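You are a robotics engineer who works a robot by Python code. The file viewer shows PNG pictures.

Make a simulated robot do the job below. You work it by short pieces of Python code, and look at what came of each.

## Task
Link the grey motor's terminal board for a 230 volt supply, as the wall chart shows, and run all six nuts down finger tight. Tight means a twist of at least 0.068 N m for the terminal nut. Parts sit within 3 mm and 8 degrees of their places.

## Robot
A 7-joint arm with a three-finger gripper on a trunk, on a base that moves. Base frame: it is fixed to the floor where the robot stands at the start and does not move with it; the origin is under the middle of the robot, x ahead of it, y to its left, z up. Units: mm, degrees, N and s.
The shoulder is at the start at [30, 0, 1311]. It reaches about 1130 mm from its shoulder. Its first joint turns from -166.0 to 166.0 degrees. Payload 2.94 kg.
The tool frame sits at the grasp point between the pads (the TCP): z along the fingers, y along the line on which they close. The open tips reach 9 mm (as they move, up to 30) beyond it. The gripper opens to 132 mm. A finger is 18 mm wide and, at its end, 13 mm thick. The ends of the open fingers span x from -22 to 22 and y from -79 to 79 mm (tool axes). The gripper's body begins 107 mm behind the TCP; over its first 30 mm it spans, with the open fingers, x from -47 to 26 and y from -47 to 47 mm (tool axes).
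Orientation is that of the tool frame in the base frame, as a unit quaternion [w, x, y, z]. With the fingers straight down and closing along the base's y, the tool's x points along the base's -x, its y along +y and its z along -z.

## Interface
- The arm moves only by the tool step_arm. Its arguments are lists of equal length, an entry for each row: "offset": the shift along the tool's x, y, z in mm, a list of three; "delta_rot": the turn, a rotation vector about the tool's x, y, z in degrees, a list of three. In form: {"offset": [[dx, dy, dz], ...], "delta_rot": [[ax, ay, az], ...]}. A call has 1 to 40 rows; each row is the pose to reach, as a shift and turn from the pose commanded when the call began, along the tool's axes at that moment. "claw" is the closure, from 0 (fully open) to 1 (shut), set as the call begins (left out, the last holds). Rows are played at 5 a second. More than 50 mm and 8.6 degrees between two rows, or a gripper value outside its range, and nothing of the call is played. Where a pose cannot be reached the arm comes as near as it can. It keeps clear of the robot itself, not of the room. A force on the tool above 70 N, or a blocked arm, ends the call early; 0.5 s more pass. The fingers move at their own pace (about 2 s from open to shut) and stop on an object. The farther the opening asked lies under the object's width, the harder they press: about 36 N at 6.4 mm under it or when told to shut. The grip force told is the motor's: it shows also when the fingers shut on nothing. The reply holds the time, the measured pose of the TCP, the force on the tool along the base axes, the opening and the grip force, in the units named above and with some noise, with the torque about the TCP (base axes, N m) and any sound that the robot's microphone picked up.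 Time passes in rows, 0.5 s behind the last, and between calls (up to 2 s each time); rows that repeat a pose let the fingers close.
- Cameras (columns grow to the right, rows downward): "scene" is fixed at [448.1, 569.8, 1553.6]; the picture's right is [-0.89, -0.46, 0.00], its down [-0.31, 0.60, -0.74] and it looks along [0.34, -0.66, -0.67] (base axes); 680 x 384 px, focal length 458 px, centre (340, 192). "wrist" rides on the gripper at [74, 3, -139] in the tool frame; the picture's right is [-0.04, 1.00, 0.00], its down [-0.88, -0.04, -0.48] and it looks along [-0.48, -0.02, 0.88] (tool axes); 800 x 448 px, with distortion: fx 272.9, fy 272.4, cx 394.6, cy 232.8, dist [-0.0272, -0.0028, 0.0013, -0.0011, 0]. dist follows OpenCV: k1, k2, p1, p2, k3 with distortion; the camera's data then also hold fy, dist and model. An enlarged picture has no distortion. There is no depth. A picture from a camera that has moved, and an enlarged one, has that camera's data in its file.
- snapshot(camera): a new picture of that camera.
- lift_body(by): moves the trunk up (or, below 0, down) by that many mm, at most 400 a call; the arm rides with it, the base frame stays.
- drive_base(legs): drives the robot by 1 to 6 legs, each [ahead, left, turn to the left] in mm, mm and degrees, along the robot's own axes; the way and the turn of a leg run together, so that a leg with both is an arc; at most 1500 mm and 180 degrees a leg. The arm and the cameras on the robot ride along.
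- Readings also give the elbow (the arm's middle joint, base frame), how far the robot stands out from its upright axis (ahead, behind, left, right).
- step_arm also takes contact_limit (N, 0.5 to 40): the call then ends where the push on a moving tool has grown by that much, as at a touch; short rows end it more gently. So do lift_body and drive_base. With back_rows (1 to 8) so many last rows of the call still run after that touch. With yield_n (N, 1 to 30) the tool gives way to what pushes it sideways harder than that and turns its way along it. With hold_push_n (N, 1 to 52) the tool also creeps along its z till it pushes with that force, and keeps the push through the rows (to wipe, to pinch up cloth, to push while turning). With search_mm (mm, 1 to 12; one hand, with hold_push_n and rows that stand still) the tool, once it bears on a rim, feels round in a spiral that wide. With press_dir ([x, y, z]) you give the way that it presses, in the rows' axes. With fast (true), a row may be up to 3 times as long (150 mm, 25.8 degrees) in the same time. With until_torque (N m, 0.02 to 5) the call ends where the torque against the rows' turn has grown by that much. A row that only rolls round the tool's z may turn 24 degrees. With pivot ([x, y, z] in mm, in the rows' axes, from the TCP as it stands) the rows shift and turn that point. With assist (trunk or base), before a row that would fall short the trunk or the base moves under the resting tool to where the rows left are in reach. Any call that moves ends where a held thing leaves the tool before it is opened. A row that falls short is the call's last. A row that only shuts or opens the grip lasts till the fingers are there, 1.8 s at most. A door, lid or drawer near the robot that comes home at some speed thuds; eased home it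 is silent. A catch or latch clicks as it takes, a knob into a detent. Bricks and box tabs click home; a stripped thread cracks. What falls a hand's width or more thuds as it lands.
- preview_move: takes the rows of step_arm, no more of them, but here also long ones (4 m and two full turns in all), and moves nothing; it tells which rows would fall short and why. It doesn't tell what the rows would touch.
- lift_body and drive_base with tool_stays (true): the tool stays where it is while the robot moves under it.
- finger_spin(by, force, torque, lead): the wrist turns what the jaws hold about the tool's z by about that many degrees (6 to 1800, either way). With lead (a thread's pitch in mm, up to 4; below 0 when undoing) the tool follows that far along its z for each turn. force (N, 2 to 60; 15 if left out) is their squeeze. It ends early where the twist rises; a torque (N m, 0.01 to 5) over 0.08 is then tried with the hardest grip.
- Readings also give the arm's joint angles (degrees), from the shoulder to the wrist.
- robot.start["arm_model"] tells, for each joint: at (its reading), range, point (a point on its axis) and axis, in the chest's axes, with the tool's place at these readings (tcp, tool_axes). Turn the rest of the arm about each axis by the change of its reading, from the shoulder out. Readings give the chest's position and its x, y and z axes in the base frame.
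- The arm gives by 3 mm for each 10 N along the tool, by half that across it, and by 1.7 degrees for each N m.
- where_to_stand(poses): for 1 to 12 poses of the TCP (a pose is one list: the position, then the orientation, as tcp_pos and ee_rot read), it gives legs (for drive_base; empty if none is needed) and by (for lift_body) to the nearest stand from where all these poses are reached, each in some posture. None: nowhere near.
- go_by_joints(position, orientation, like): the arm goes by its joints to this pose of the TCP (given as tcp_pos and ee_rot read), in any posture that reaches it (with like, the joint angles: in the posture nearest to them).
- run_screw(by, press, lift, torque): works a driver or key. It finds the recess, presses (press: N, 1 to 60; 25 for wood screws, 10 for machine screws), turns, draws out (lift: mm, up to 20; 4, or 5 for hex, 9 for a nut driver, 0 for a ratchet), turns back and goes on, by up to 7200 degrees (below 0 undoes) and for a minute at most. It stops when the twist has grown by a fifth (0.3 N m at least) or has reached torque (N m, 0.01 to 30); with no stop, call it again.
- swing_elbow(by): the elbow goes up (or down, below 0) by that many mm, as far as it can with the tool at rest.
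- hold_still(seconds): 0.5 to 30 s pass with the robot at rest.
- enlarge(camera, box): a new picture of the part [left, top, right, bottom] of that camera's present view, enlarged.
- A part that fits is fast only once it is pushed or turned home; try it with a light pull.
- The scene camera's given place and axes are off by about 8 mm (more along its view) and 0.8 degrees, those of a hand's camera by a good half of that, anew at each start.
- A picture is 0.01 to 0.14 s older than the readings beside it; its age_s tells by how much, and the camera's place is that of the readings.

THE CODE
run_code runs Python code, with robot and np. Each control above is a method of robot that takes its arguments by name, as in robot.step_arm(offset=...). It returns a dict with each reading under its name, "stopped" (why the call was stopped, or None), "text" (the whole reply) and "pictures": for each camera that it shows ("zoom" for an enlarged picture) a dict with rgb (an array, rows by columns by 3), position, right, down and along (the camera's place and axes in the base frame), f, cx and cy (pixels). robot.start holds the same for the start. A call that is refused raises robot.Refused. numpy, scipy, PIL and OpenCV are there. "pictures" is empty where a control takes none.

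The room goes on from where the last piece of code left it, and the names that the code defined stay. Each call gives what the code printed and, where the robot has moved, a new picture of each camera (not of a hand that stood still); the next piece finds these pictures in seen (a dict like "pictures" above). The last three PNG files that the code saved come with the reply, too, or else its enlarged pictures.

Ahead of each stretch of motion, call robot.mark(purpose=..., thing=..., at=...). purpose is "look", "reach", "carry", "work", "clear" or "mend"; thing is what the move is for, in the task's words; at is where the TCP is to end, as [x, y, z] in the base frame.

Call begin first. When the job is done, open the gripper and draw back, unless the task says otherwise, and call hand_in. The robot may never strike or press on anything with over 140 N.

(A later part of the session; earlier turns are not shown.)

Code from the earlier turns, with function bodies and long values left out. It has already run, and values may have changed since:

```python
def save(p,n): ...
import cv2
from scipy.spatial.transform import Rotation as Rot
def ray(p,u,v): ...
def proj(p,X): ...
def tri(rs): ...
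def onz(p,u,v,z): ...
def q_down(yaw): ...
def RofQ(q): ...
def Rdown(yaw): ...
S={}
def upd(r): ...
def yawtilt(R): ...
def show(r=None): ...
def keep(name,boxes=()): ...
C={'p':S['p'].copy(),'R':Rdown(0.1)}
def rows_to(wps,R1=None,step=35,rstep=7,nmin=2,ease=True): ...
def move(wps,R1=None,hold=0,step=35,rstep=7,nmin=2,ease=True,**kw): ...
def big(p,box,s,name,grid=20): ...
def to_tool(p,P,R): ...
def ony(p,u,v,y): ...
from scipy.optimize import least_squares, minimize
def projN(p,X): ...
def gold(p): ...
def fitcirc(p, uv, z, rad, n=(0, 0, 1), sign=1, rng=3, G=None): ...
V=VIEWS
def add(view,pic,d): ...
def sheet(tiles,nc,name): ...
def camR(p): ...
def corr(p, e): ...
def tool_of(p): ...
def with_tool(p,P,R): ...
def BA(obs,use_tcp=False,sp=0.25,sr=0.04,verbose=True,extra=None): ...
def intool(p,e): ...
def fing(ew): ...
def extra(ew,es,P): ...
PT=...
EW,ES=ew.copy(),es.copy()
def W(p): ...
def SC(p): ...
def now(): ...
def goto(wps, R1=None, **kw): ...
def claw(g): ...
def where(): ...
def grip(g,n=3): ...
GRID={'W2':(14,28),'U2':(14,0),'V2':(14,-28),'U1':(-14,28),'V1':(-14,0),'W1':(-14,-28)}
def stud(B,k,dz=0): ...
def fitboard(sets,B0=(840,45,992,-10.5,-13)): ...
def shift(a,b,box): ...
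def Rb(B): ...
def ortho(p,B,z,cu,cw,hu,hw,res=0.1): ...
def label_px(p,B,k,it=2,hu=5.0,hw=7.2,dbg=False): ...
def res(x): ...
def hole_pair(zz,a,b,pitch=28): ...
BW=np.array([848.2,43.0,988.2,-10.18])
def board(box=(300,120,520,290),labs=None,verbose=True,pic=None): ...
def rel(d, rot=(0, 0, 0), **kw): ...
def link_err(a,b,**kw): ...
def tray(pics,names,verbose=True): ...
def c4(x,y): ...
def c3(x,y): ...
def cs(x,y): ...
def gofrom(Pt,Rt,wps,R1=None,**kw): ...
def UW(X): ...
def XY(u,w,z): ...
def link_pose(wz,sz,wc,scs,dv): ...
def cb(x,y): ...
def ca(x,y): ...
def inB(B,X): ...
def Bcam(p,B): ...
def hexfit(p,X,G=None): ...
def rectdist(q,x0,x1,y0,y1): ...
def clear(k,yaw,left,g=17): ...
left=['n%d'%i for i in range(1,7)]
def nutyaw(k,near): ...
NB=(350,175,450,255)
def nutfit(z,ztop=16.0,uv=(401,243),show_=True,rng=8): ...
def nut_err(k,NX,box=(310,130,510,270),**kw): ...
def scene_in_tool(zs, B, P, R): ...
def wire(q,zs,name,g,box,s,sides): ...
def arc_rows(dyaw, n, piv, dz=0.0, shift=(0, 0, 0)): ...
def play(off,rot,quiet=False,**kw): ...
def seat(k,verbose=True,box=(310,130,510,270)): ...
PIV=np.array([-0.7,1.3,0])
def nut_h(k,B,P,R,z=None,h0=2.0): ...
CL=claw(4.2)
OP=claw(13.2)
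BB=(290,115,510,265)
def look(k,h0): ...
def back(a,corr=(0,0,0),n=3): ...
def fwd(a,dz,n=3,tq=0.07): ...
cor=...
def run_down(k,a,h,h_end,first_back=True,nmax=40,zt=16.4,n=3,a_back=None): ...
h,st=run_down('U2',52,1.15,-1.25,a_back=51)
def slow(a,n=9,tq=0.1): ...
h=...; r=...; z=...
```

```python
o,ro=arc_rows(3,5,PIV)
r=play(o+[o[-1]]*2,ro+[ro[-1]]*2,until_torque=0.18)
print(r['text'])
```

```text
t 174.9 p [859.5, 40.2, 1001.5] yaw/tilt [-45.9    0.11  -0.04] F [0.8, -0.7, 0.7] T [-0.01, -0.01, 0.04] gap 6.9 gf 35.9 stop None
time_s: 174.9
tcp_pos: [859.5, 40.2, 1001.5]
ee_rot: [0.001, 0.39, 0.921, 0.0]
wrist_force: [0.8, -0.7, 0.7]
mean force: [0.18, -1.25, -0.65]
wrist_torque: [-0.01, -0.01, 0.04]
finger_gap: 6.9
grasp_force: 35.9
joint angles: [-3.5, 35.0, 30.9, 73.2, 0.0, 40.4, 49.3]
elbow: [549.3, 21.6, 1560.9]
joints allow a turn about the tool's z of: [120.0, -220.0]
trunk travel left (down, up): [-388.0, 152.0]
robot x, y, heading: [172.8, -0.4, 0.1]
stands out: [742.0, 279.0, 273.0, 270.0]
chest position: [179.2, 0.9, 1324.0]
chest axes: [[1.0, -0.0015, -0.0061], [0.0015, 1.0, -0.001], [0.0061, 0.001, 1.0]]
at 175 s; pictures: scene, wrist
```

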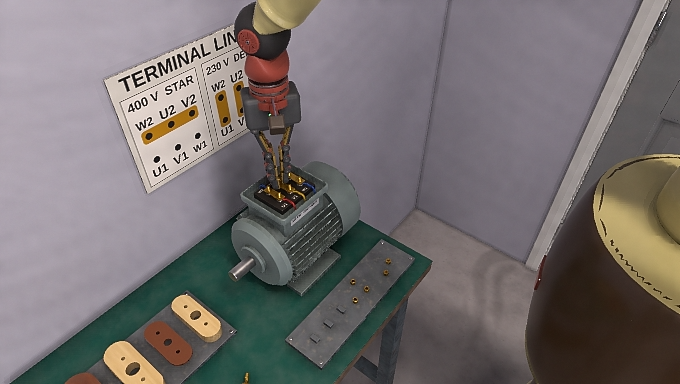

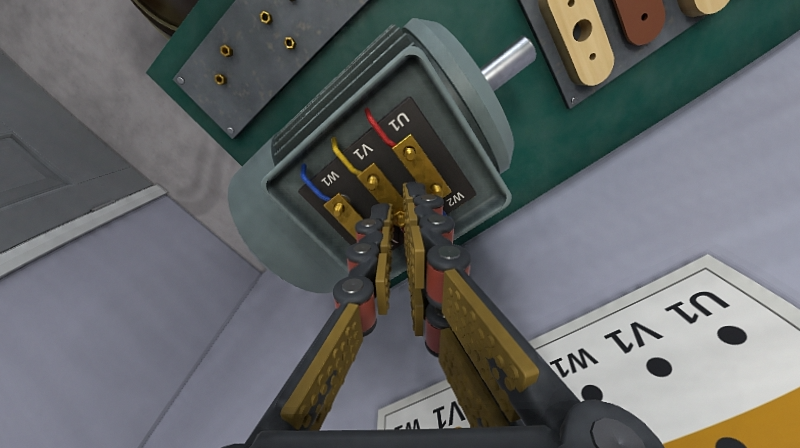

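```python
for i in range(3):
    o,ro=arc_rows(3,3,PIV)
    r=play(o,ro,until_torque=0.25)
    if r['stopped'] or r['wrist_torque'][2]>0.13: break
z=robot.enlarge(camera='wrist',box=list(NB)); z=robot.enlarge(camera='scene',box=[255,160,315,205])
```

```text
t 175.7 p [859.5, 40.4, 1001.5] yaw/tilt [-48.52  -0.09  -0.21] F [0.8, -0.9, 0.3] T [0.05, 0.01, 0.04] gap 6.9 gf 35.6 stop None
t 176.8 p [859.5, 40.4, 1001.5] yaw/tilt [-51.95  -0.05  -0.1 ] F [-1.0, -1.6, 0.7] T [-0.03, -0.04, 0.09] gap 6.9 gf 36.1 stop None
t 177.7 p [859.3, 40.4, 1001.5] yaw/tilt [-54.87   0.05  -0.15] F [2.0, -2.1, -0.2] T [0.06, -0.02, 0.16] gap 6.9 gf 35.9 stop None
at 178 s; pictures: scene, wrist, 344_zoom.png, 345_zoom.png
```

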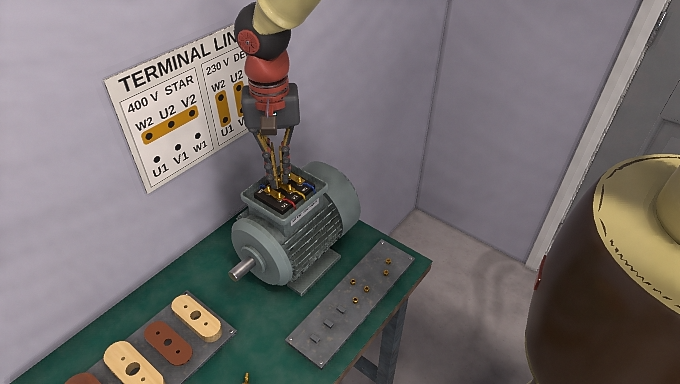

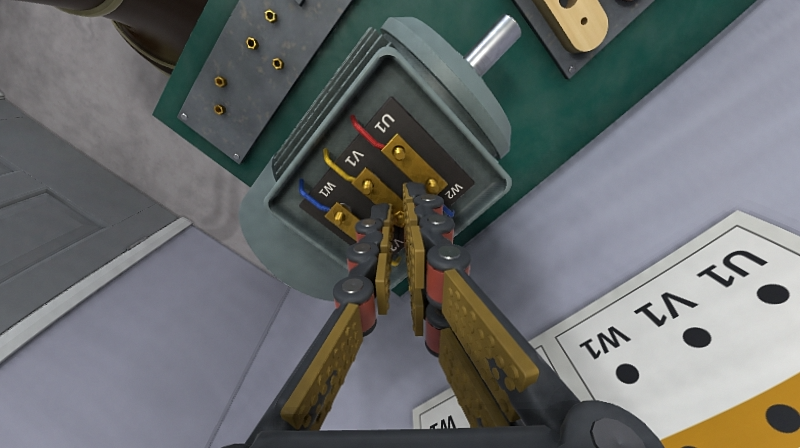

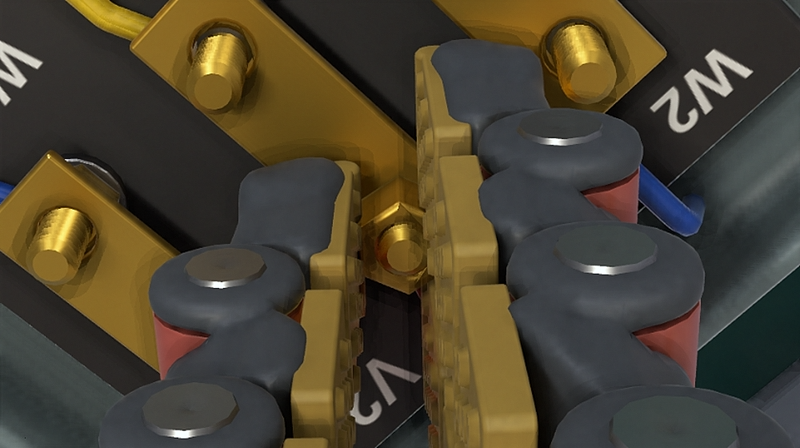

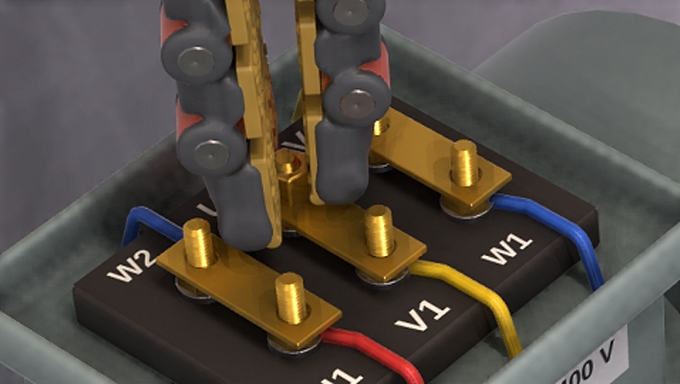

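```python
TIGHT={'U2':yawtilt(S['R'])[0]+90}
robot.mark(purpose='clear',thing='first nut',at=(S['p']+[0,0,30]).tolist())
r=play([[0,0,0],[0,0,-8],[0,0,-19],[0,0,-30]],[[0,0,0]]*4,claw=claw(9.8))
v=keep('v27',[('wrist',[340,150,460,230]),('scene',[255,160,315,205])])
B,P,R,_=board(box=BB); print(nut_h('U2',B,P,R,z=V['v27']['z'][0],h0=-1.65)[:2])
def outline(k,nuts):
    c=stud(BW,k)[:2]
    if k in nuts and nuts[k] is not None:
        ph=np.radians(nuts[k]+30+60*np.arange(7)); Vx=5.77*np.c_[np.cos(ph),np.sin(ph)]
        return c+np.vstack([np.linspace(Vx[i],Vx[i+1],6) for i in range(6)])
    ph=np.linspace(0,2*np.pi,36); return c+(5.77 if k in nuts else 3.0)*np.c_[np.cos(ph),np.sin(ph)]
def gapclear(k,yaw,g,nuts,piv=(-0.7,1.1),cr=2.0):
    Q=np.vstack([outline(j,nuts) for j in GRID if j!=k])-stud(BW,k)[:2]
    q=Rdown(yaw).inv().apply(np.c_[Q,np.zeros(len(Q))])[:,:2]+piv
    def dd(x0,x1,y0,y1):
        return (np.hypot(np.maximum(np.maximum(x0+cr-q[:,0],q[:,0]-x1+cr),0),np.maximum(np.maximum(y0+cr-q[:,1],q[:,1]-y1+cr),0))-cr).min()
    return min(dd(-22.7,22.1,g/2,g/2+13),dd(-9.6,9.2,-g/2-13,-g/2))
def windows(k,nuts,m=0.4):
    ys=np.arange(-165,166); ok=np.array([min(gapclear(k,y,13.6,nuts),gapclear(k,y,7,nuts))>m for y in ys]); out=[];st=None
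    for y,o in zip(ys,ok):
        if o and st is None: st=y
        if st is not None and (not o or y==ys[-1]): out.append((int(st),int(y-1),int(y-1-st))); st=None
    return out
print('U2 was',windows('U2',{}))
print('V1',windows('V1',TIGHT))
for k in('U1','W2','W1','V2'): print(k,windows(k,{**TIGHT,'V1':None}),'all',windows(k,{**{j:None for j in GRID},**TIGHT}))
```

```text
t 179.0 p [858.9, 39.9, 1032.9] yaw/tilt [-54.87   0.25  -0.26] F [-0.4, -0.1, 0.1] T [0.02, 0.03, -0.01] gap 10.7 gf 0.0 stop None
labels ['W1', 'V1', 'W2'] B [848.17  43.03 988.4  -10.12] res mm 0.015274019497547446
(np.float64(-1.7441862988776364), np.float64(3.4075215384996094))
U2 was [(-165, -153, 12), (-125, -80, 45), (-48, 10, 58), (55, 100, 45), (145, 164, 19)]
V1 [(-125, -80, 45), (-21, 27, 48), (57, 94, 37), (132, 164, 32)]
U1 [(-104, -63, 41), (-25, 4, 29), (21, 81, 60), (143, 164, 21)] all [(-104, -73, 31), (-15, 4, 19), (21, 54, 33), (65, 81, 16), (143, 164, 21)]
W2 [(-165, -162, 3), (-105, -28, 77), (-25, 10, 35), (42, 84, 42), (145, 164, 19)] all [(-165, -162, 3), (-105, -86, 19), (-69, -28, 41), (-25, -10, 15), (53, 84, 31)]
W1 [(-138, -100, 38), (-35, 17, 52), (75, 145, 70), (155, 164, 9)] all [(-127, -100, 27), (-15, 17, 32), (75, 94, 19), (110, 145, 35), (155, 164, 9)]
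V2 [(-160, -96, 64), (-38, 10, 48), (75, 117, 42), (145, 152, 7), (155, 164, 9)] all [(-160, -126, 34), (-115, -96, 19), (-38, -10, 28), (75, 107, 32)]
at 179 s; pictures: scene, wrist, 349_zoom.png, 350_zoom.png, 351_zoom.png
```

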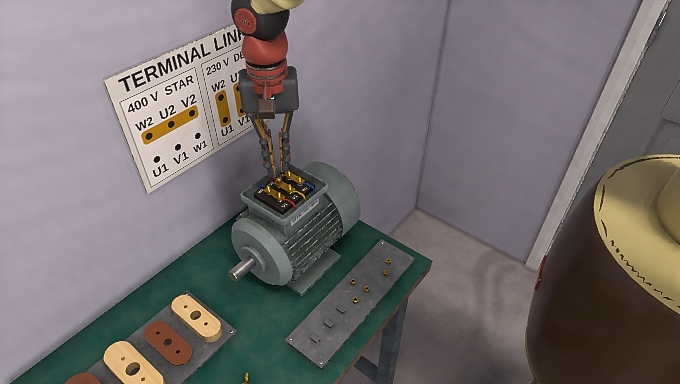

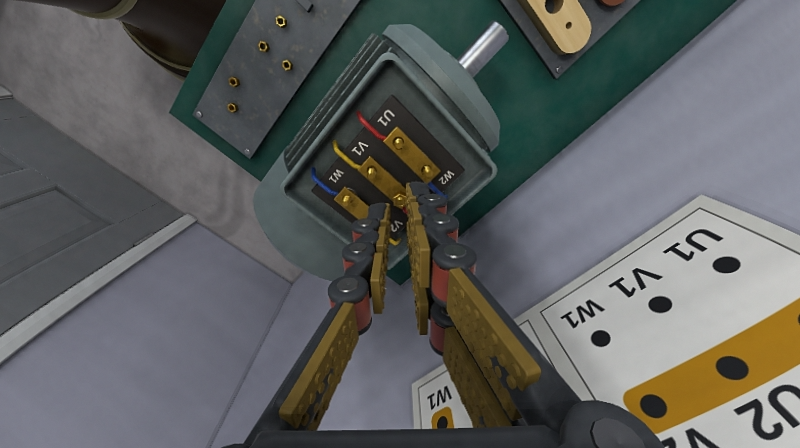

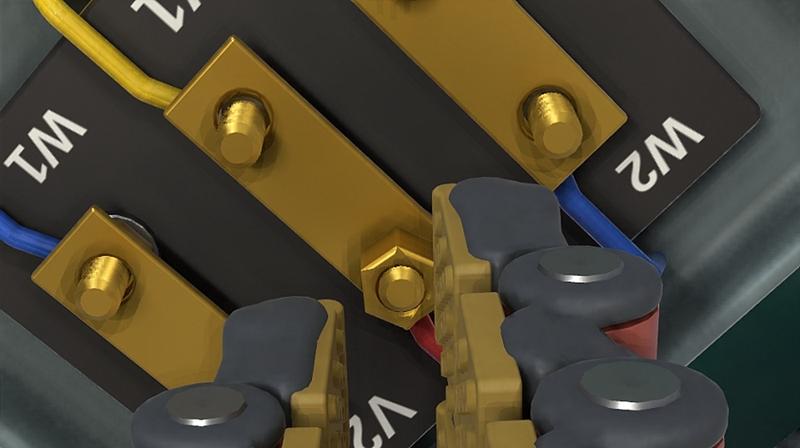

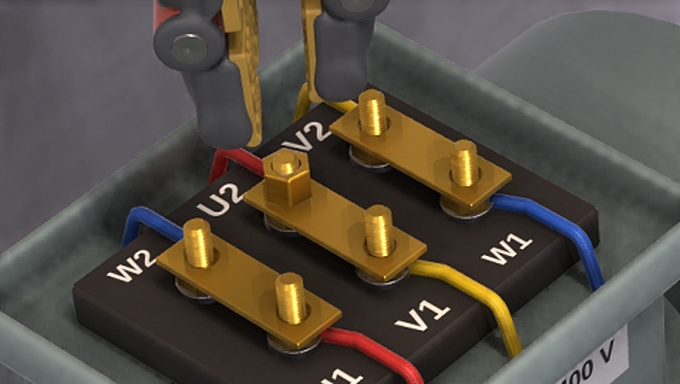

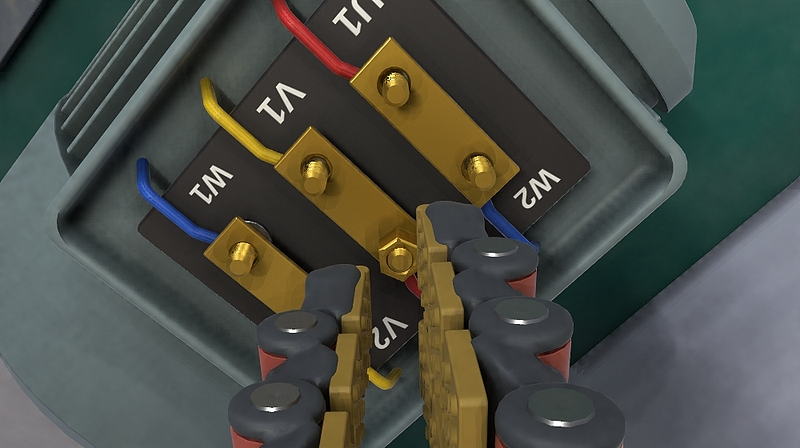

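```python
def tray_now(k,extra_names=()):
    """pose from the target nut, the other nuts and the screws that are not behind the fingers"""
    w=robot.snapshot(camera='wrist')['pictures']['wrist']; p=W(w); pics=[];names=[]
    poly=np.array([[335,195],[385,195],[385,448],[225,448]]),np.array([[408,172],[450,172],[640,448],[412,448]])
    m=[]
    for j in left+['s1','s2','s3','s4']:
        u,v=proj(p,PT[j])
        if not(45<u<755 and 30<v<400): continue
        if j!=k and max(cv2.pointPolygonTest(q.astype(np.float32),(float(u),float(v)),True) for q in poly)>-10: continue
        z=robot.enlarge(camera='wrist',box=[int(max(u-67,0)),int(max(v-38,0)),int(min(u+67,800)),int(min(v+38,448))])['pictures']['zoom']; q=W(z)
        rad,sg={'n':(3.25,1),'s':(3.45,-1)}[j[0]]; sc_=q['f']/np.linalg.norm(PT[j]-q['position'])
        c,rr,_=fitcirc(q,projN(q,PT[j])[0],PT[j][2],rad,sign=sg,rng=min(int(2.8*sc_),26)); m.append((q,j,c))
    def rs(d):
        r=[]
        for q,j,uv in m: r+=list((projN(q,PT[j]-d)[0]-uv)*np.linalg.norm(PT[j]-q['position'])/q['f']/(0.1 if j[0]=='n' else 0.3))
        return np.r_[r,d/1.2]
    s=least_squares(rs,np.zeros(3),loss='soft_l1'); P,R=tool_of(w)
    print([j for _,j,_ in m],'corr',s.x,'res',np.round(np.linalg.norm(s.fun[:-3].reshape(-1,2),axis=1),1),'nut in tool',R.inv().apply(PT[k]-P-s.x))
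    return P+s.x,R
def fetch(k,near,name):
    yaw=nutyaw(k,near); print('yaw',yaw,'clear',clear(k,yaw,left)); assert clear(k,yaw,left)>2.5
    Rg=Rdown(yaw); t=PT[k]-Rg.apply([-0.7,0.6,16.2]); P,_=now()
    robot.mark(purpose='reach',thing=name,at=t.tolist())
    a=t+[0,0,22]; mid=(P+a)/2
    goto([[P[0]-55,0.75*P[1]+0.25*a[1],1044],[a[0]+24,0.2*P[1]+0.8*a[1],1018],[a[0]+2,a[1],910],a],Rg,claw=claw(17),step=42,rstep=8.2,hold=1)
    Pt,Rt=tray_now(k)
    r=gofrom(Pt,Rt,[t+[0,0,8],t],Rg,step=9,hold=1,contact_limit=6)
    Pt,Rt=tray_now(k); q=Rt.inv().apply(PT[k]-Pt)
    assert r['stopped'] is None and abs(q[0]+0.7)<1.5 and abs(q[1]-0.6)<2 and abs(q[2]-16.2)<1.3
    r=grip(3.5,2); z=robot.enlarge(camera='wrist',box=list(NB))['pictures']['zoom']
    X=nutfit(z,q[2],uv=projN(intool(z,EW),[-0.7,1.3,q[2]])[0])
    assert 6.5<r['finger_gap']<7.8
    left.remove(k); return Pt,Rt,X
Pt,Rt,NX=fetch('n6',-4,'second nut')
```

```text
yaw -3.969896008248476 clear 5.828015337753133
t 181.9 p [667.0, 87.2, 822.0] yaw/tilt [-4.13 -0.22  0.12] F [-0.1, 0.6, -0.6] T [-0.03, 0.02, 0.01] gap 17.1 gf 0.1 stop None
['n1', 'n2', 'n6', 's1', 's2', 's3', 's4'] corr [-0.25  0.34 -0.35] res [1.8 1.2 1.2 1.6 2.5 2.7 2.8] nut in tool [-1.49  0.51 37.42]
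t 183.4 p [668.9, 86.5, 800.3] yaw/tilt [-3.55  0.24  0.22] F [0.9, -0.2, 0.1] T [-0.01, 0.0, 0.0] gap 17.1 gf 0.0 stop None
['n1', 'n2', 'n6', 's1', 's2', 's3', 's4'] corr [-0.91  0.11 -0.35] res [0.8 1.1 0.8 2.  2.5 1.1 1.7] nut in tool [-0.76  0.92 16.55]
t 184.7 p [666.8, 87.3, 799.7] yaw/tilt [-3.78  0.12  0.23] F [0.1, -0.7, 0.8] T [-0.04, 0.04, 0.01] gap 7.2 gf 24.9 stop None
nut hole [-0.76  1.27 16.55] r 3.34
at 185 s; pictures: scene, wrist, a.png
```

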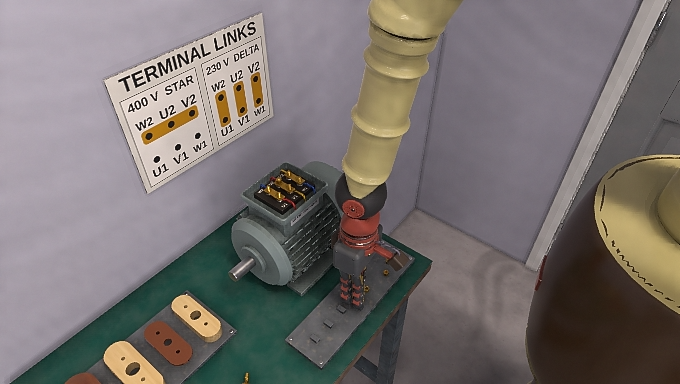

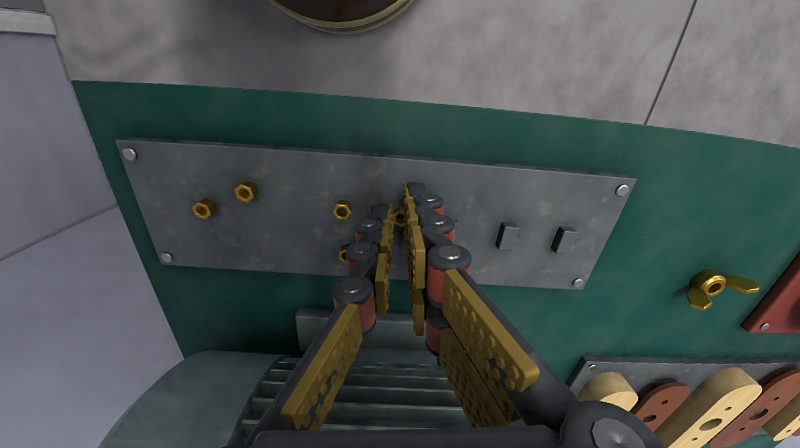

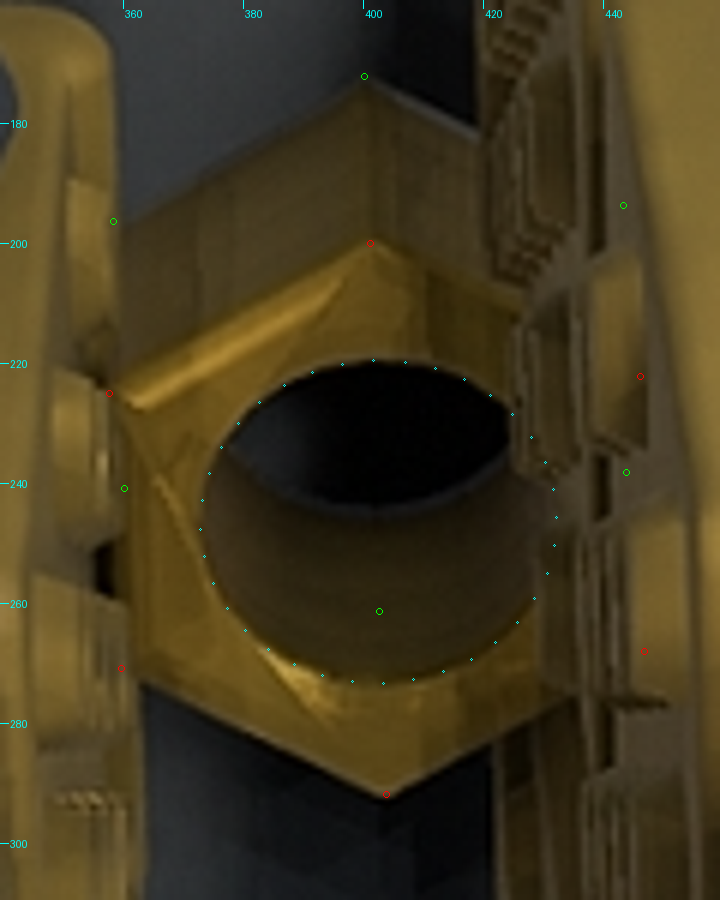

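```python
def place(k,yaw,name,Pt,Rt,NX,box=BB):
    Rg=Rdown(yaw); tgt=stud(BW,k)+[0,0,8+7.5]-Rg.apply(NX)
    robot.mark(purpose='carry',thing=name,at=(tgt-[0,0,13]).tolist())
    gofrom(Pt,Rt,[Pt+[0,0,40],[Pt[0]+8,0.9*Pt[1]+0.1*tgt[1],960],[Pt[0]+55,0.6*Pt[1]+0.4*tgt[1],1034],[tgt[0]-32,0.1*Pt[1]+0.9*tgt[1],1041],tgt],Rg,step=42,rstep=8.2,hold=2)
    z=robot.enlarge(camera='wrist',box=list(NB))['pictures']['zoom']
    X=nutfit(z,NX[2],uv=projN(intool(z,EW),NX)[0],rng=4); assert np.linalg.norm(X-NX)<0.5
    d=nut_err(k,NX,box=box); assert np.hypot(d[0],d[1])<5 and d[2]>3
    P,R=now(); fix=(R.inv()*Rg).as_rotvec(degrees=True); lev=np.cross(np.radians(fix),NX+[0,0,8])
    rel([d[0]-lev[0],d[1]-lev[1],d[2]-1.8],fix,step=6,hold=1)
    d=nut_err(k,NX,box=box)
    if np.hypot(d[0],d[1])>0.75:
        rel([0.7*d[0],0.7*d[1],max(d[2]-1.0,0)],hold=1); d=nut_err(k,NX,box=box)
    assert np.hypot(d[0],d[1])<0.8
    r=move([C['p']+C['R'].apply([0.6*d[0],0.6*d[1],0.8]),C['p']+C['R'].apply([0.6*d[0],0.6*d[1],d[2]+6.2])],step=1.2,ease=False,contact_limit=6)
    return nut_err(k,NX,box=box)
d=place('V1',26,'second nut',Pt,Rt,NX)
z=robot.enlarge(camera='wrist',box=list(NB))['pictures']['zoom']; nutfit(z,NX[2])
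```

```text
t 188.0 p [834.4, 44.0, 1021.0] yaw/tilt [25.77 -0.4  -0.33] F [0.1, 0.8, 0.1] T [0.0, 0.0, 0.0] gap 7.2 gf 24.7 stop None
nut hole [-0.78  1.27 16.55] r 3.34
labels ['W1', 'U1', 'V2'] B [849.01  44.71 986.95 -10.08] res mm 0.042078287087344464
V1 in tool [-1.96  2.31 32.22] delta (z: gap under nut) [-1.2   1.04  7.67] tilt [25.84 -0.33 -0.32]
t 188.7 p [834.5, 46.1, 1015.2] yaw/tilt [25.88 -0.06 -0.25] F [-0.1, 0.5, -0.1] T [-0.01, -0.01, 0.01] gap 7.2 gf 24.9 stop None
labels ['W1', 'U1', 'V2'] B [847.93  45.28 988.85 -10.09] res mm 0.035227324653658854
V1 in tool [ 0.33  0.88 26.36] delta (z: gap under nut) [ 1.09 -0.39  1.81] tilt [25.85  0.13 -0.18]
t 189.4 p [833.4, 45.5, 1013.1] yaw/tilt [25.88 -0.06 -0.25] F [-0.9, -0.1, -0.4] T [-0.03, 0.02, -0.02] gap 7.2 gf 25.1 stop None
labels ['W1', 'U1', 'V2'] B [848.37  43.62 987.75 -10.03] res mm 0.04754565046121059
V1 in tool [-0.78  1.18 24.8 ] delta (z: gap under nut) [-0.03 -0.09  0.25] tilt [25.86  0.02 -0.23]
t 191.0 p [833.2, 45.9, 1006.8] yaw/tilt [25.88 -0.06 -0.25] F [-1.5, -0.3, -1.3] T [-0.01, 0.06, -0.03] gap 7.2 gf 24.8 stop None
labels ['W1', 'U1', 'V2'] B [847.4   44.67 987.87 -10.16] res mm 0.08031120333169928
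V1 in tool [-0.89  1.32 18.96] delta (z: gap under nut) [-0.13  0.05 -5.59] tilt [25.72  0.06 -0.18]
nut hole [-0.68  1.29 16.55] r 3.34
at 191 s; pictures: scene, wrist, a.png
```

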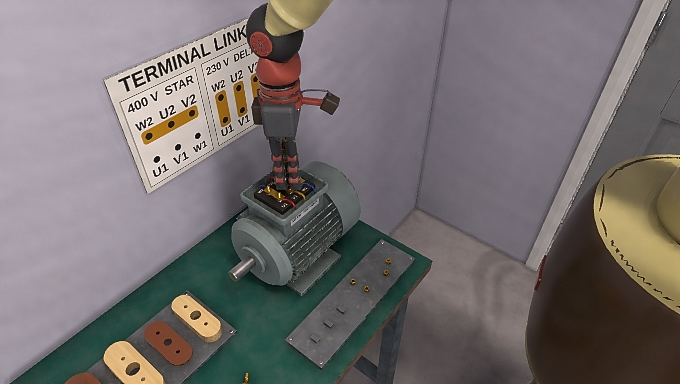

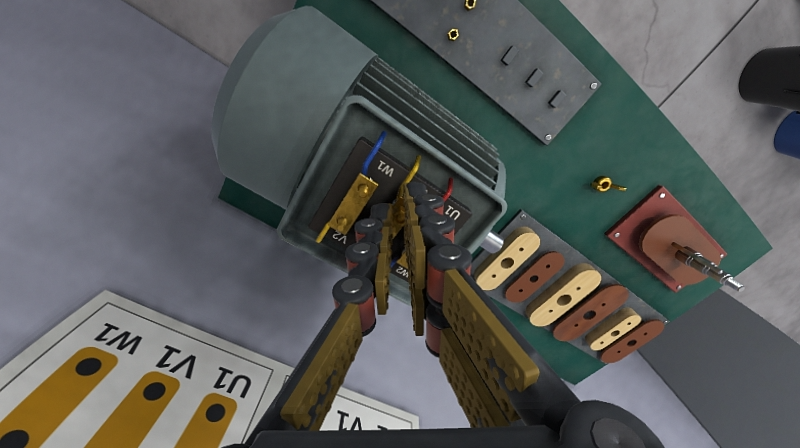

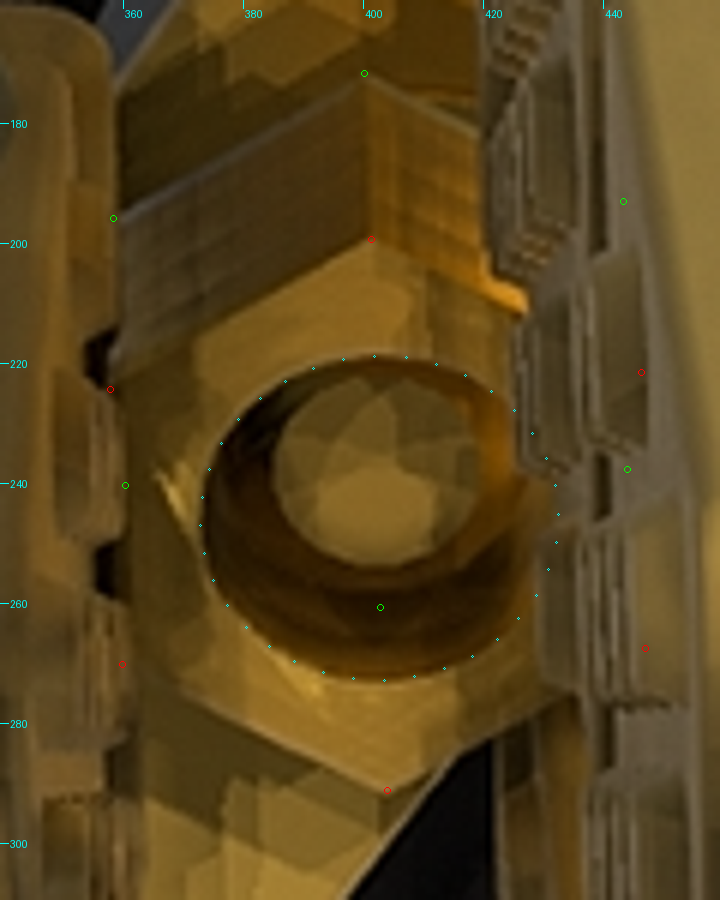

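```python
robot.mark(purpose='work',thing='second nut',at=(S['p']-[0,0,4]).tolist())
def first_stroke(a,n=3,push=1.3):
    o,ro=arc_rows(a,n,PIV,dz=0.15); o=[(np.array(x)+[0,0,push]).tolist() for x in o]
    return play([[0,0,push]]+o,[[0,0,0]]+ro,until_torque=0.07)
def run_down(k,a,h,h_end,nmax=40,zt=16.6,n=3,cor0=(0,0,0),ty=1.0):
    cor=np.array(cor0,float); hs=[]
    for i in range(nmax):
        rb=back(a,cor,n)
        s,h2,R,z=look(k,h)
        if abs(h2-h)>0.8: print('height jump',h,h2); save(z,'a.png'); return h2,'look'
        h=h2; hs.append(h)
        if len(hs)>4 and hs[-5]-h<0.15: print('no advance'); save(z,'a.png'); return h,'stuck'
        if h<h_end: save(z,'a.png'); print('near seat: h %.2f'%h,s); return h,'open'
        cor=np.clip([(s[0]+0.7)*0.4,(s[1]-ty)*0.4,(s[2]-h-zt)*0.35],-0.6,0.6)
        r=fwd(a,a/340,n)
        print(i,'open',rb['finger_gap'],'%.1f'%np.linalg.norm(rb['wrist_force']),'s',s,'h %.2f'%h,'yaw %.1f'%yawtilt(R)[0],'| gap',r['finger_gap'],r['grasp_force'],r['wrist_force'],r['wrist_torque'][2],r['stopped'] or '')
        h-=a/350
        if r['stopped']: save(z,'a.png'); return h,'stopped'
    return h,'closed'
r=first_stroke(46)
assert r['stopped'] is None
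h,st=run_down('V1',46,2.15,-1.45,nmax=5,cor0=(0,0.3,-0.8)); print(h,st)
```

```text
t 192.2 p [833.2, 45.5, 1006.4] yaw/tilt [-19.92  -0.02  -0.11] F [-3.1, -1.5, 3.2] T [-0.02, 0.02, 0.03] gap 7.2 gf 24.1 stop None
0 open 13.7 0.6 s [-0.06  1.44 18.4 ] h 2.10 yaw 26.1 | gap 7.4 15.5 [-2.5, -2.4, -1.1] 0.05 
1 open 13.9 0.5 s [-0.53  0.8  18.37] h 1.81 yaw 26.0 | gap 7.2 24.0 [-0.7, -3.8, -0.4] 0.0 
2 open 13.8 0.5 s [-0.71  1.14 17.61] h 1.70 yaw 26.0 | gap 9.2 22.2 [1.3, -4.5, 0.9] 0.0 
3 open 12.8 1.2 s [-1.07  1.2  17.58] h 1.50 yaw 26.2 | gap 7.3 19.0 [0.7, -3.8, 0.2] 0.03 
4 open 14.0 0.5 s [ 0.04  0.61 17.78] h 1.46 yaw 25.9 | gap 7.7 16.0 [-1.2, -4.7, 0.4] 0.02 
1.3279819270044089 closed
at 212 s; pictures: scene, wrist, 403_zoom.png, 406_zoom.png, 407_zoom.png
```

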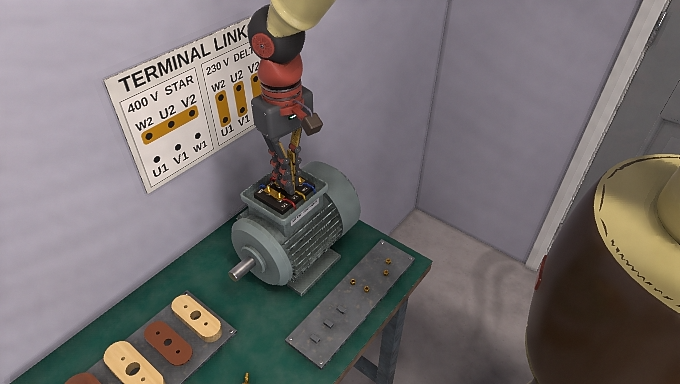

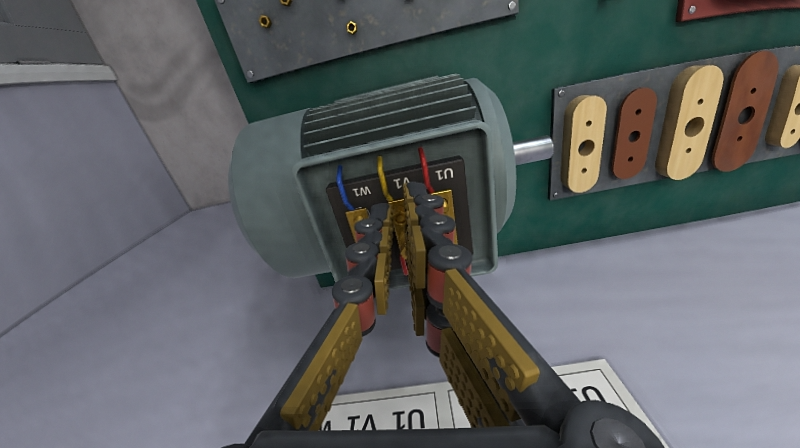

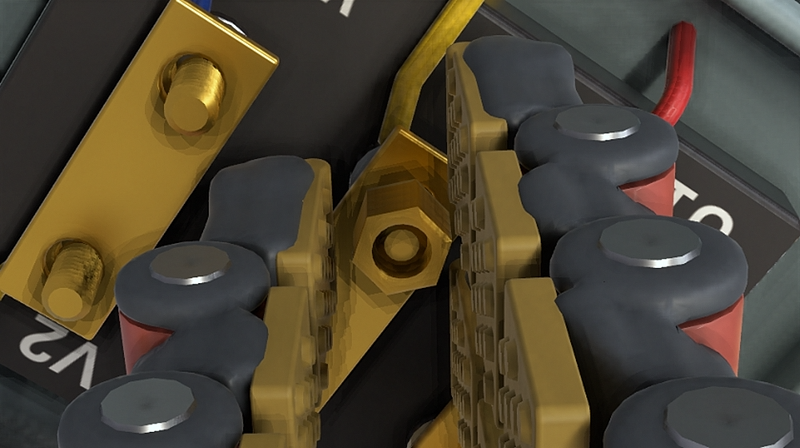

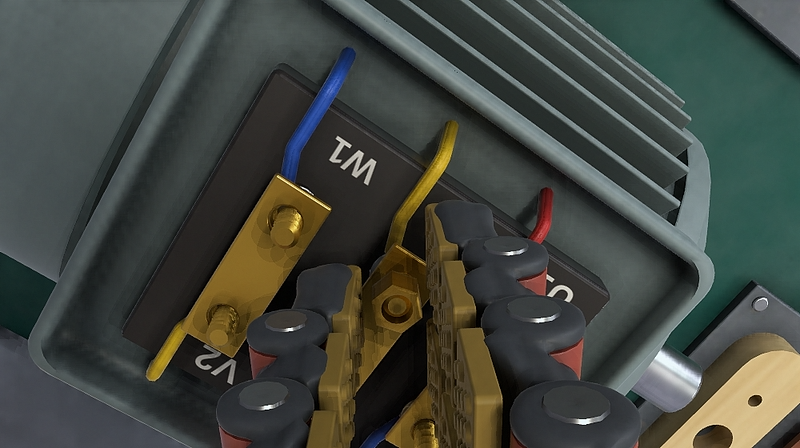

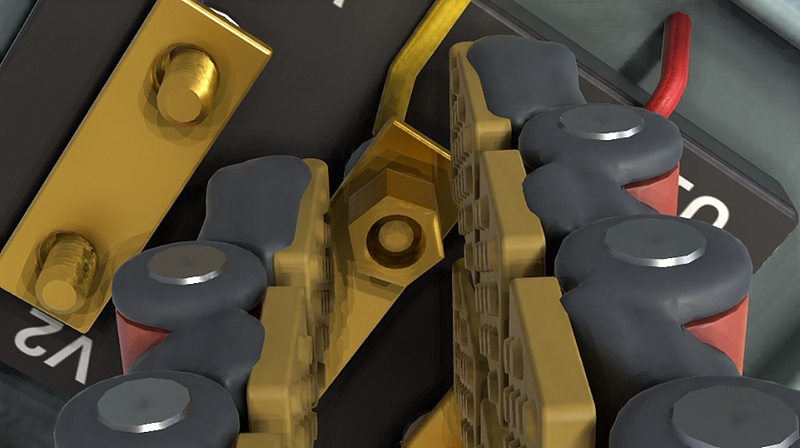

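```python
PIV=np.array([-0.1,1.3,0])
def run_down(k,a,h,h_end,nmax=40,zt=16.6,n=3,cor0=(0,0,0),ty=1.0,quiet=False):
    cor=np.array(cor0,float); hs=[]; ze=None
    for i in range(nmax):
        rb=back(a,cor,n)
        s,h2,R,z=look(k,h)
        if abs(h2-h)>0.8: print('height jump',h,h2); save(z,'a.png'); return h2,'look'
        h=h2; hs.append(h)
        if len(hs)>4 and hs[-5]-h<0.15: print('no advance'); save(z,'a.png'); return h,'stuck'
        if h<h_end: save(z,'a.png'); print('near seat: h %.2f'%h,s); return h,'open'
        zm=s[2]-h; ze=zm if ze is None else 0.6*(ze-cor[2])+0.4*zm
        x=s[0]+0.47*(zm-ze)     # slide along the line of sight to the filtered depth
        cor=np.clip([(x+0.7)*0.4,(s[1]-ty)*0.4,(ze-zt)*0.35],-0.6,0.6)
        r=fwd(a,a/340,n)
        print(i,'open',rb['finger_gap'],'%.1f'%np.linalg.norm(rb['wrist_force']),'s',s,'h %.2f'%h,'yaw %.1f'%yawtilt(R)[0],'| gap',r['finger_gap'],r['grasp_force'],r['wrist_force'],r['wrist_torque'][2],r['stopped'] or '')
        h-=a/350
        if r['stopped']: save(z,'a.png'); return h,'stopped'
    return h,'closed'
h,st=run_down('V1',46,h,-1.45); print(h,st,S['r']['time_s'])
```

```text
0 open 14.0 1.0 s [-0.39  0.94 18.04] h 1.45 yaw 25.9 | gap 9.6 23.0 [0.6, -2.5, -0.7] -0.04 stopped in row 4: the torque grew by the amount asked; the commanded pose is now the measured one
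1.3216517559173122 stopped 216.6
at 217 s; pictures: scene, wrist, a.png
```

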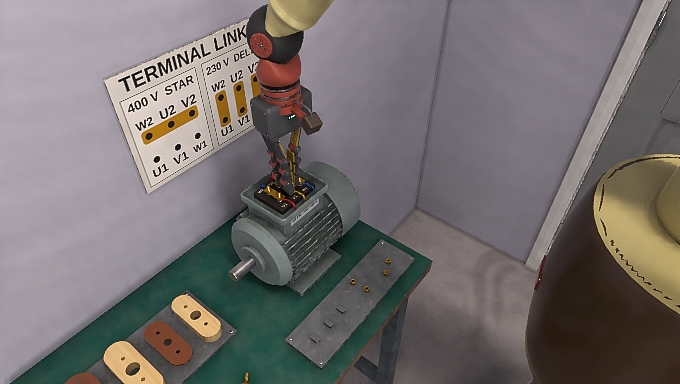

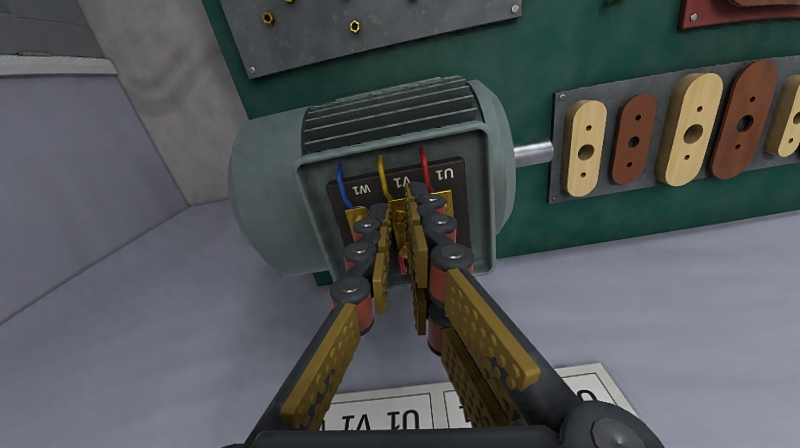

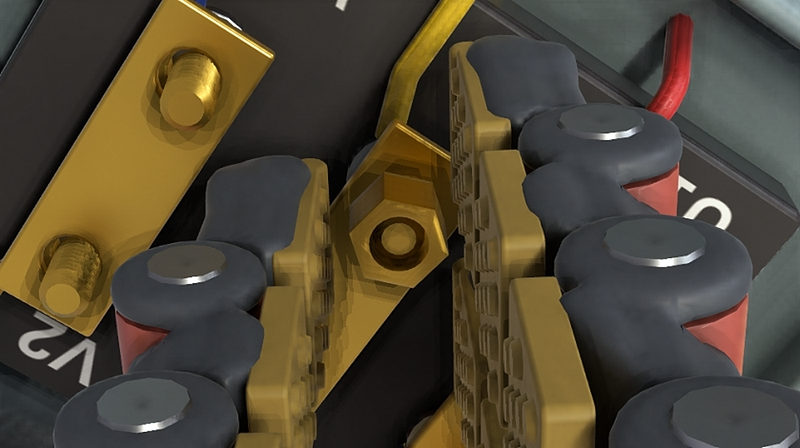

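```python
show()
s,R=seat('V1',box=BB); print(s,yawtilt(R))
print([ (y,round(gapclear('V1',y,9.6,TIGHT,piv=s[:2]),2)) for y in(-12,-15,-18,-20,-22)])
z=robot.enlarge(camera='wrist',box=[350,185,450,285]); z=robot.enlarge(camera='scene',box=[255,160,315,205])
```

```text
t 216.6 p [832.4, 45.9, 1006.5] yaw/tilt [-19.23   0.28  -0.4 ] F [0.6, -2.5, -0.7] T [-0.09, -0.01, -0.04] gap 9.6 gf 23.0 stop stopped in row 4: the torque grew by the amount asked; the commanded pose is now the measured one
labels ['W1', 'U1'] B [847.89  43.88 988.59 -10.09] res mm 0.00939010099448762
[-0.32  0.74 18.05] (np.float64(-19.03776043879675), np.float64(0.17626915354844394), np.float64(-0.38927364710942924))
[(-12, np.float64(1.6)), (-15, np.float64(1.09)), (-18, np.float64(0.6)), (-20, np.float64(0.29)), (-22, np.float64(0.06))]
at 217 s; pictures: 415_zoom.png, 416_zoom.png, 417_zoom.png
```

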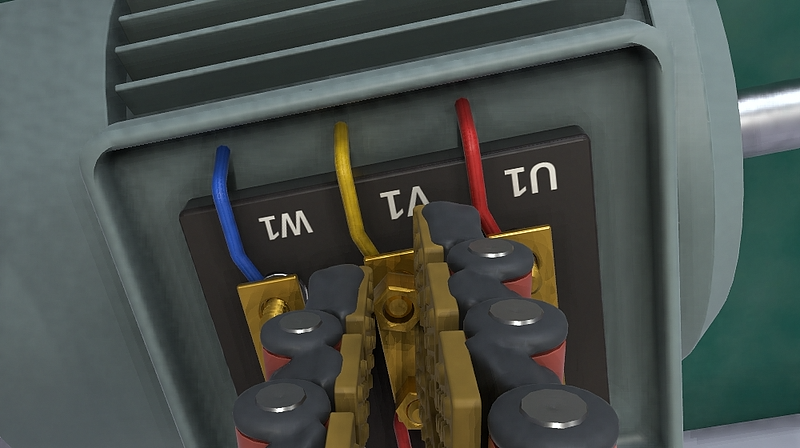

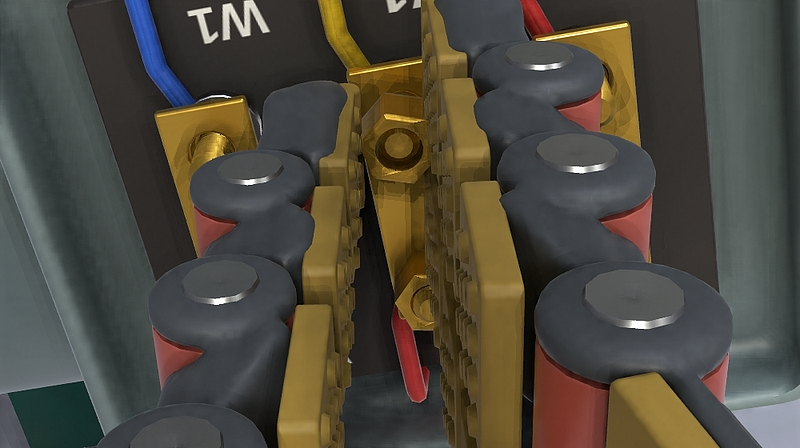

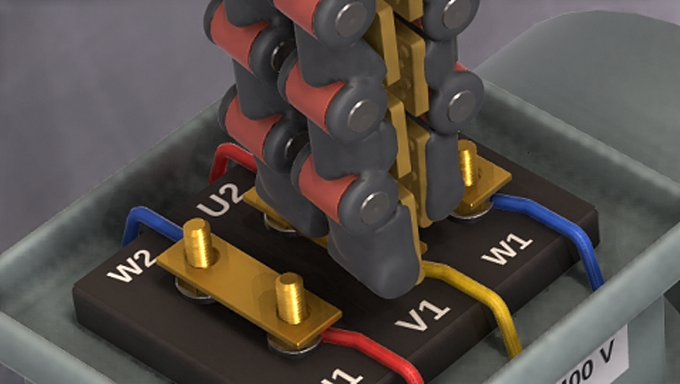

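```python
def cyaw(): return yawtilt(C['R'])[0]
def run_down(k,y0,a,h,h_end,nmax=40,zt=16.6,n=3,cor0=(0,0,0),ty=1.0,tq=0.09):
    cor=np.array(cor0,float); hs=[]; ze=None
    for i in range(nmax):
        rb=back(y0-yawtilt(S['R'])[0],cor,n)
        s,h2,R,z=look(k,h)
        if abs(h2-h)>0.8: print('height jump',h,h2); save(z,'a.png'); return h2,'look'
        h=h2; hs.append(h)
        if len(hs)>4 and hs[-5]-h<0.15: print('no advance'); save(z,'a.png'); return h,'stuck'
        if h<h_end: save(z,'a.png'); print('near seat: h %.2f'%h,s); return h,'open'
        zm=s[2]-h; ze=zm if ze is None else 0.6*(ze-cor[2])+0.4*zm
        x=s[0]+0.47*(zm-ze)
        cor=np.clip([(x+0.7)*0.4,(s[1]-ty)*0.4,(ze-zt)*0.35],-0.6,0.6)
        r=fwd(a,a/340,n,tq)
        print(i,'open',rb['finger_gap'],'%.1f'%np.linalg.norm(rb['wrist_force']),'s',s,'h %.2f'%h,'yaw %.1f'%yawtilt(R)[0],'| gap',r['finger_gap'],r['grasp_force'],r['wrist_force'],r['wrist_torque'][2],r['stopped'] or '')
        h-=a/350
        if r['stopped']: save(z,'a.png'); return h,'stopped'
    return h,'closed'
OP=claw(12.6)
h,st=run_down('V1',28,45,h,-1.45,ty=0.8); print(h,st,S['r']['time_s'])
```

```text
0 open 12.5 0.9 s [ 0.13  1.28 17.71] h 1.09 yaw 28.4 | gap 7.6 18.6 [-1.6, -2.4, -0.6] -0.01 
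1 open 12.9 0.9 s [-0.19  0.98 18.28] h 1.12 yaw 28.5 | gap 9.5 21.6 [0.3, -1.2, -0.4] 0.0 
2 open 13.1 0.9 s [-0.38  1.06 17.41] h 1.16 yaw 28.4 | gap 9.6 24.0 [-1.3, -1.9, 0.7] -0.01 
3 open 12.3 0.5 s [-0.64  1.02 17.69] h 0.97 yaw 28.5 | gap 7.1 20.6 [2.3, -2.8, 0.4] 0.0 
4 open 12.8 0.7 s [-0.18  0.67 18.02] h 0.84 yaw 28.2 | gap 7.7 14.0 [0.7, -2.6, 0.0] 0.0 
5 open 13.3 1.2 s [-0.81  0.54 16.9 ] h 0.63 yaw 28.1 | gap 7.8 17.6 [1.7, -2.7, -0.5] 0.0 
6 open 12.6 0.8 s [-1.25  1.43 16.5 ] h 0.49 yaw 28.1 | gap 9.2 22.5 [1.0, -0.4, -0.6] -0.01 
7 open 13.1 1.3 s [-0.63  0.48 17.27] h 0.53 yaw 28.1 | gap 8.0 18.9 [1.3, -4.1, -0.2] -0.02 
8 open 12.8 1.3 s [-0.86  0.94 17.24] h 0.31 yaw 28.5 | gap 7.4 27.2 [3.3, -3.2, 0.0] 0.02 
9 open 12.3 1.2 s [-0.64 -0.14 16.47] h 0.20 yaw 28.5 | gap 9.1 20.2 [2.5, -2.8, -0.6] 0.01 
10 open 13.3 0.4 s [-0.44  1.23 17.03] h 0.14 yaw 28.5 | gap 9.2 23.9 [2.0, -0.4, -0.6] 0.04 
11 open 13.5 0.7 s [-1.13  0.62 16.46] h -0.04 yaw 28.1 | gap 7.5 15.8 [2.1, -0.2, 1.3] 0.02 
12 open 12.7 0.2 s [-0.62  0.26 16.08] h -0.09 yaw 28.0 | gap 9.8 22.8 [2.7, -4.3, 0.0] -0.04 
13 open 13.0 1.2 s [ 0.43  0.81 16.34] h -0.26 yaw 28.1 | gap 7.0 23.5 [1.1, -5.5, -0.3] 0.02 
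14 open 12.7 0.9 s [-0.85  0.02 16.45] h -0.26 yaw 28.3 | gap 7.5 21.1 [2.3, -3.4, -0.4] 0.01 
15 open 12.9 0.6 s [-1.37  0.86 16.75] h -0.40 yaw 28.1 | gap 7.6 17.2 [1.6, -1.0, -0.3] 0.03 
16 open 12.8 1.0 s [-0.97  0.28 16.24] h -0.66 yaw 28.2 | gap 7.6 16.6 [2.8, -2.7, 0.2] 0.02 
17 open 12.9 1.1 s [-0.89  0.6  16.6 ] h -0.76 yaw 28.6 | gap 7.7 21.8 [1.0, -1.0, 0.7] 0.04 
18 open 12.8 1.2 s [-1.28  1.21 15.77] h -0.95 yaw 28.2 | gap 9.2 23.0 [2.3, -0.6, 0.6] -0.01 
19 open 13.2 1.1 s [ 0.1   0.96 15.  ] h -1.02 yaw 28.1 | gap 8.5 20.8 [0.3, -1.7, -0.3] -0.02 
20 open 13.1 0.6 s [-1.58  0.26 15.61] h -1.26 yaw 28.4 | gap 7.0 24.2 [2.1, -0.6, 0.5] 0.02 
21 open 12.7 0.9 s [-0.43  0.67 15.09] h -1.27 yaw 28.4 | gap 9.3 22.5 [1.6, -0.9, -1.0] 0.02 
22 open 13.2 1.2 s [-1.13  0.56 15.31] h -1.29 yaw 28.3 | gap 7.1 24.4 [2.2, -2.5, 0.5] 0.02 
23 open 12.6 1.3 s [-0.73  0.92 15.63] h -1.36 yaw 28.3 | gap 9.1 22.1 [0.7, -4.1, 1.5] 0.01 
near seat: h -1.52 [-0.56  0.69 15.4 ]
-1.5152780197200642 open 309.2
at 309 s; pictures: scene, wrist, a.png
```

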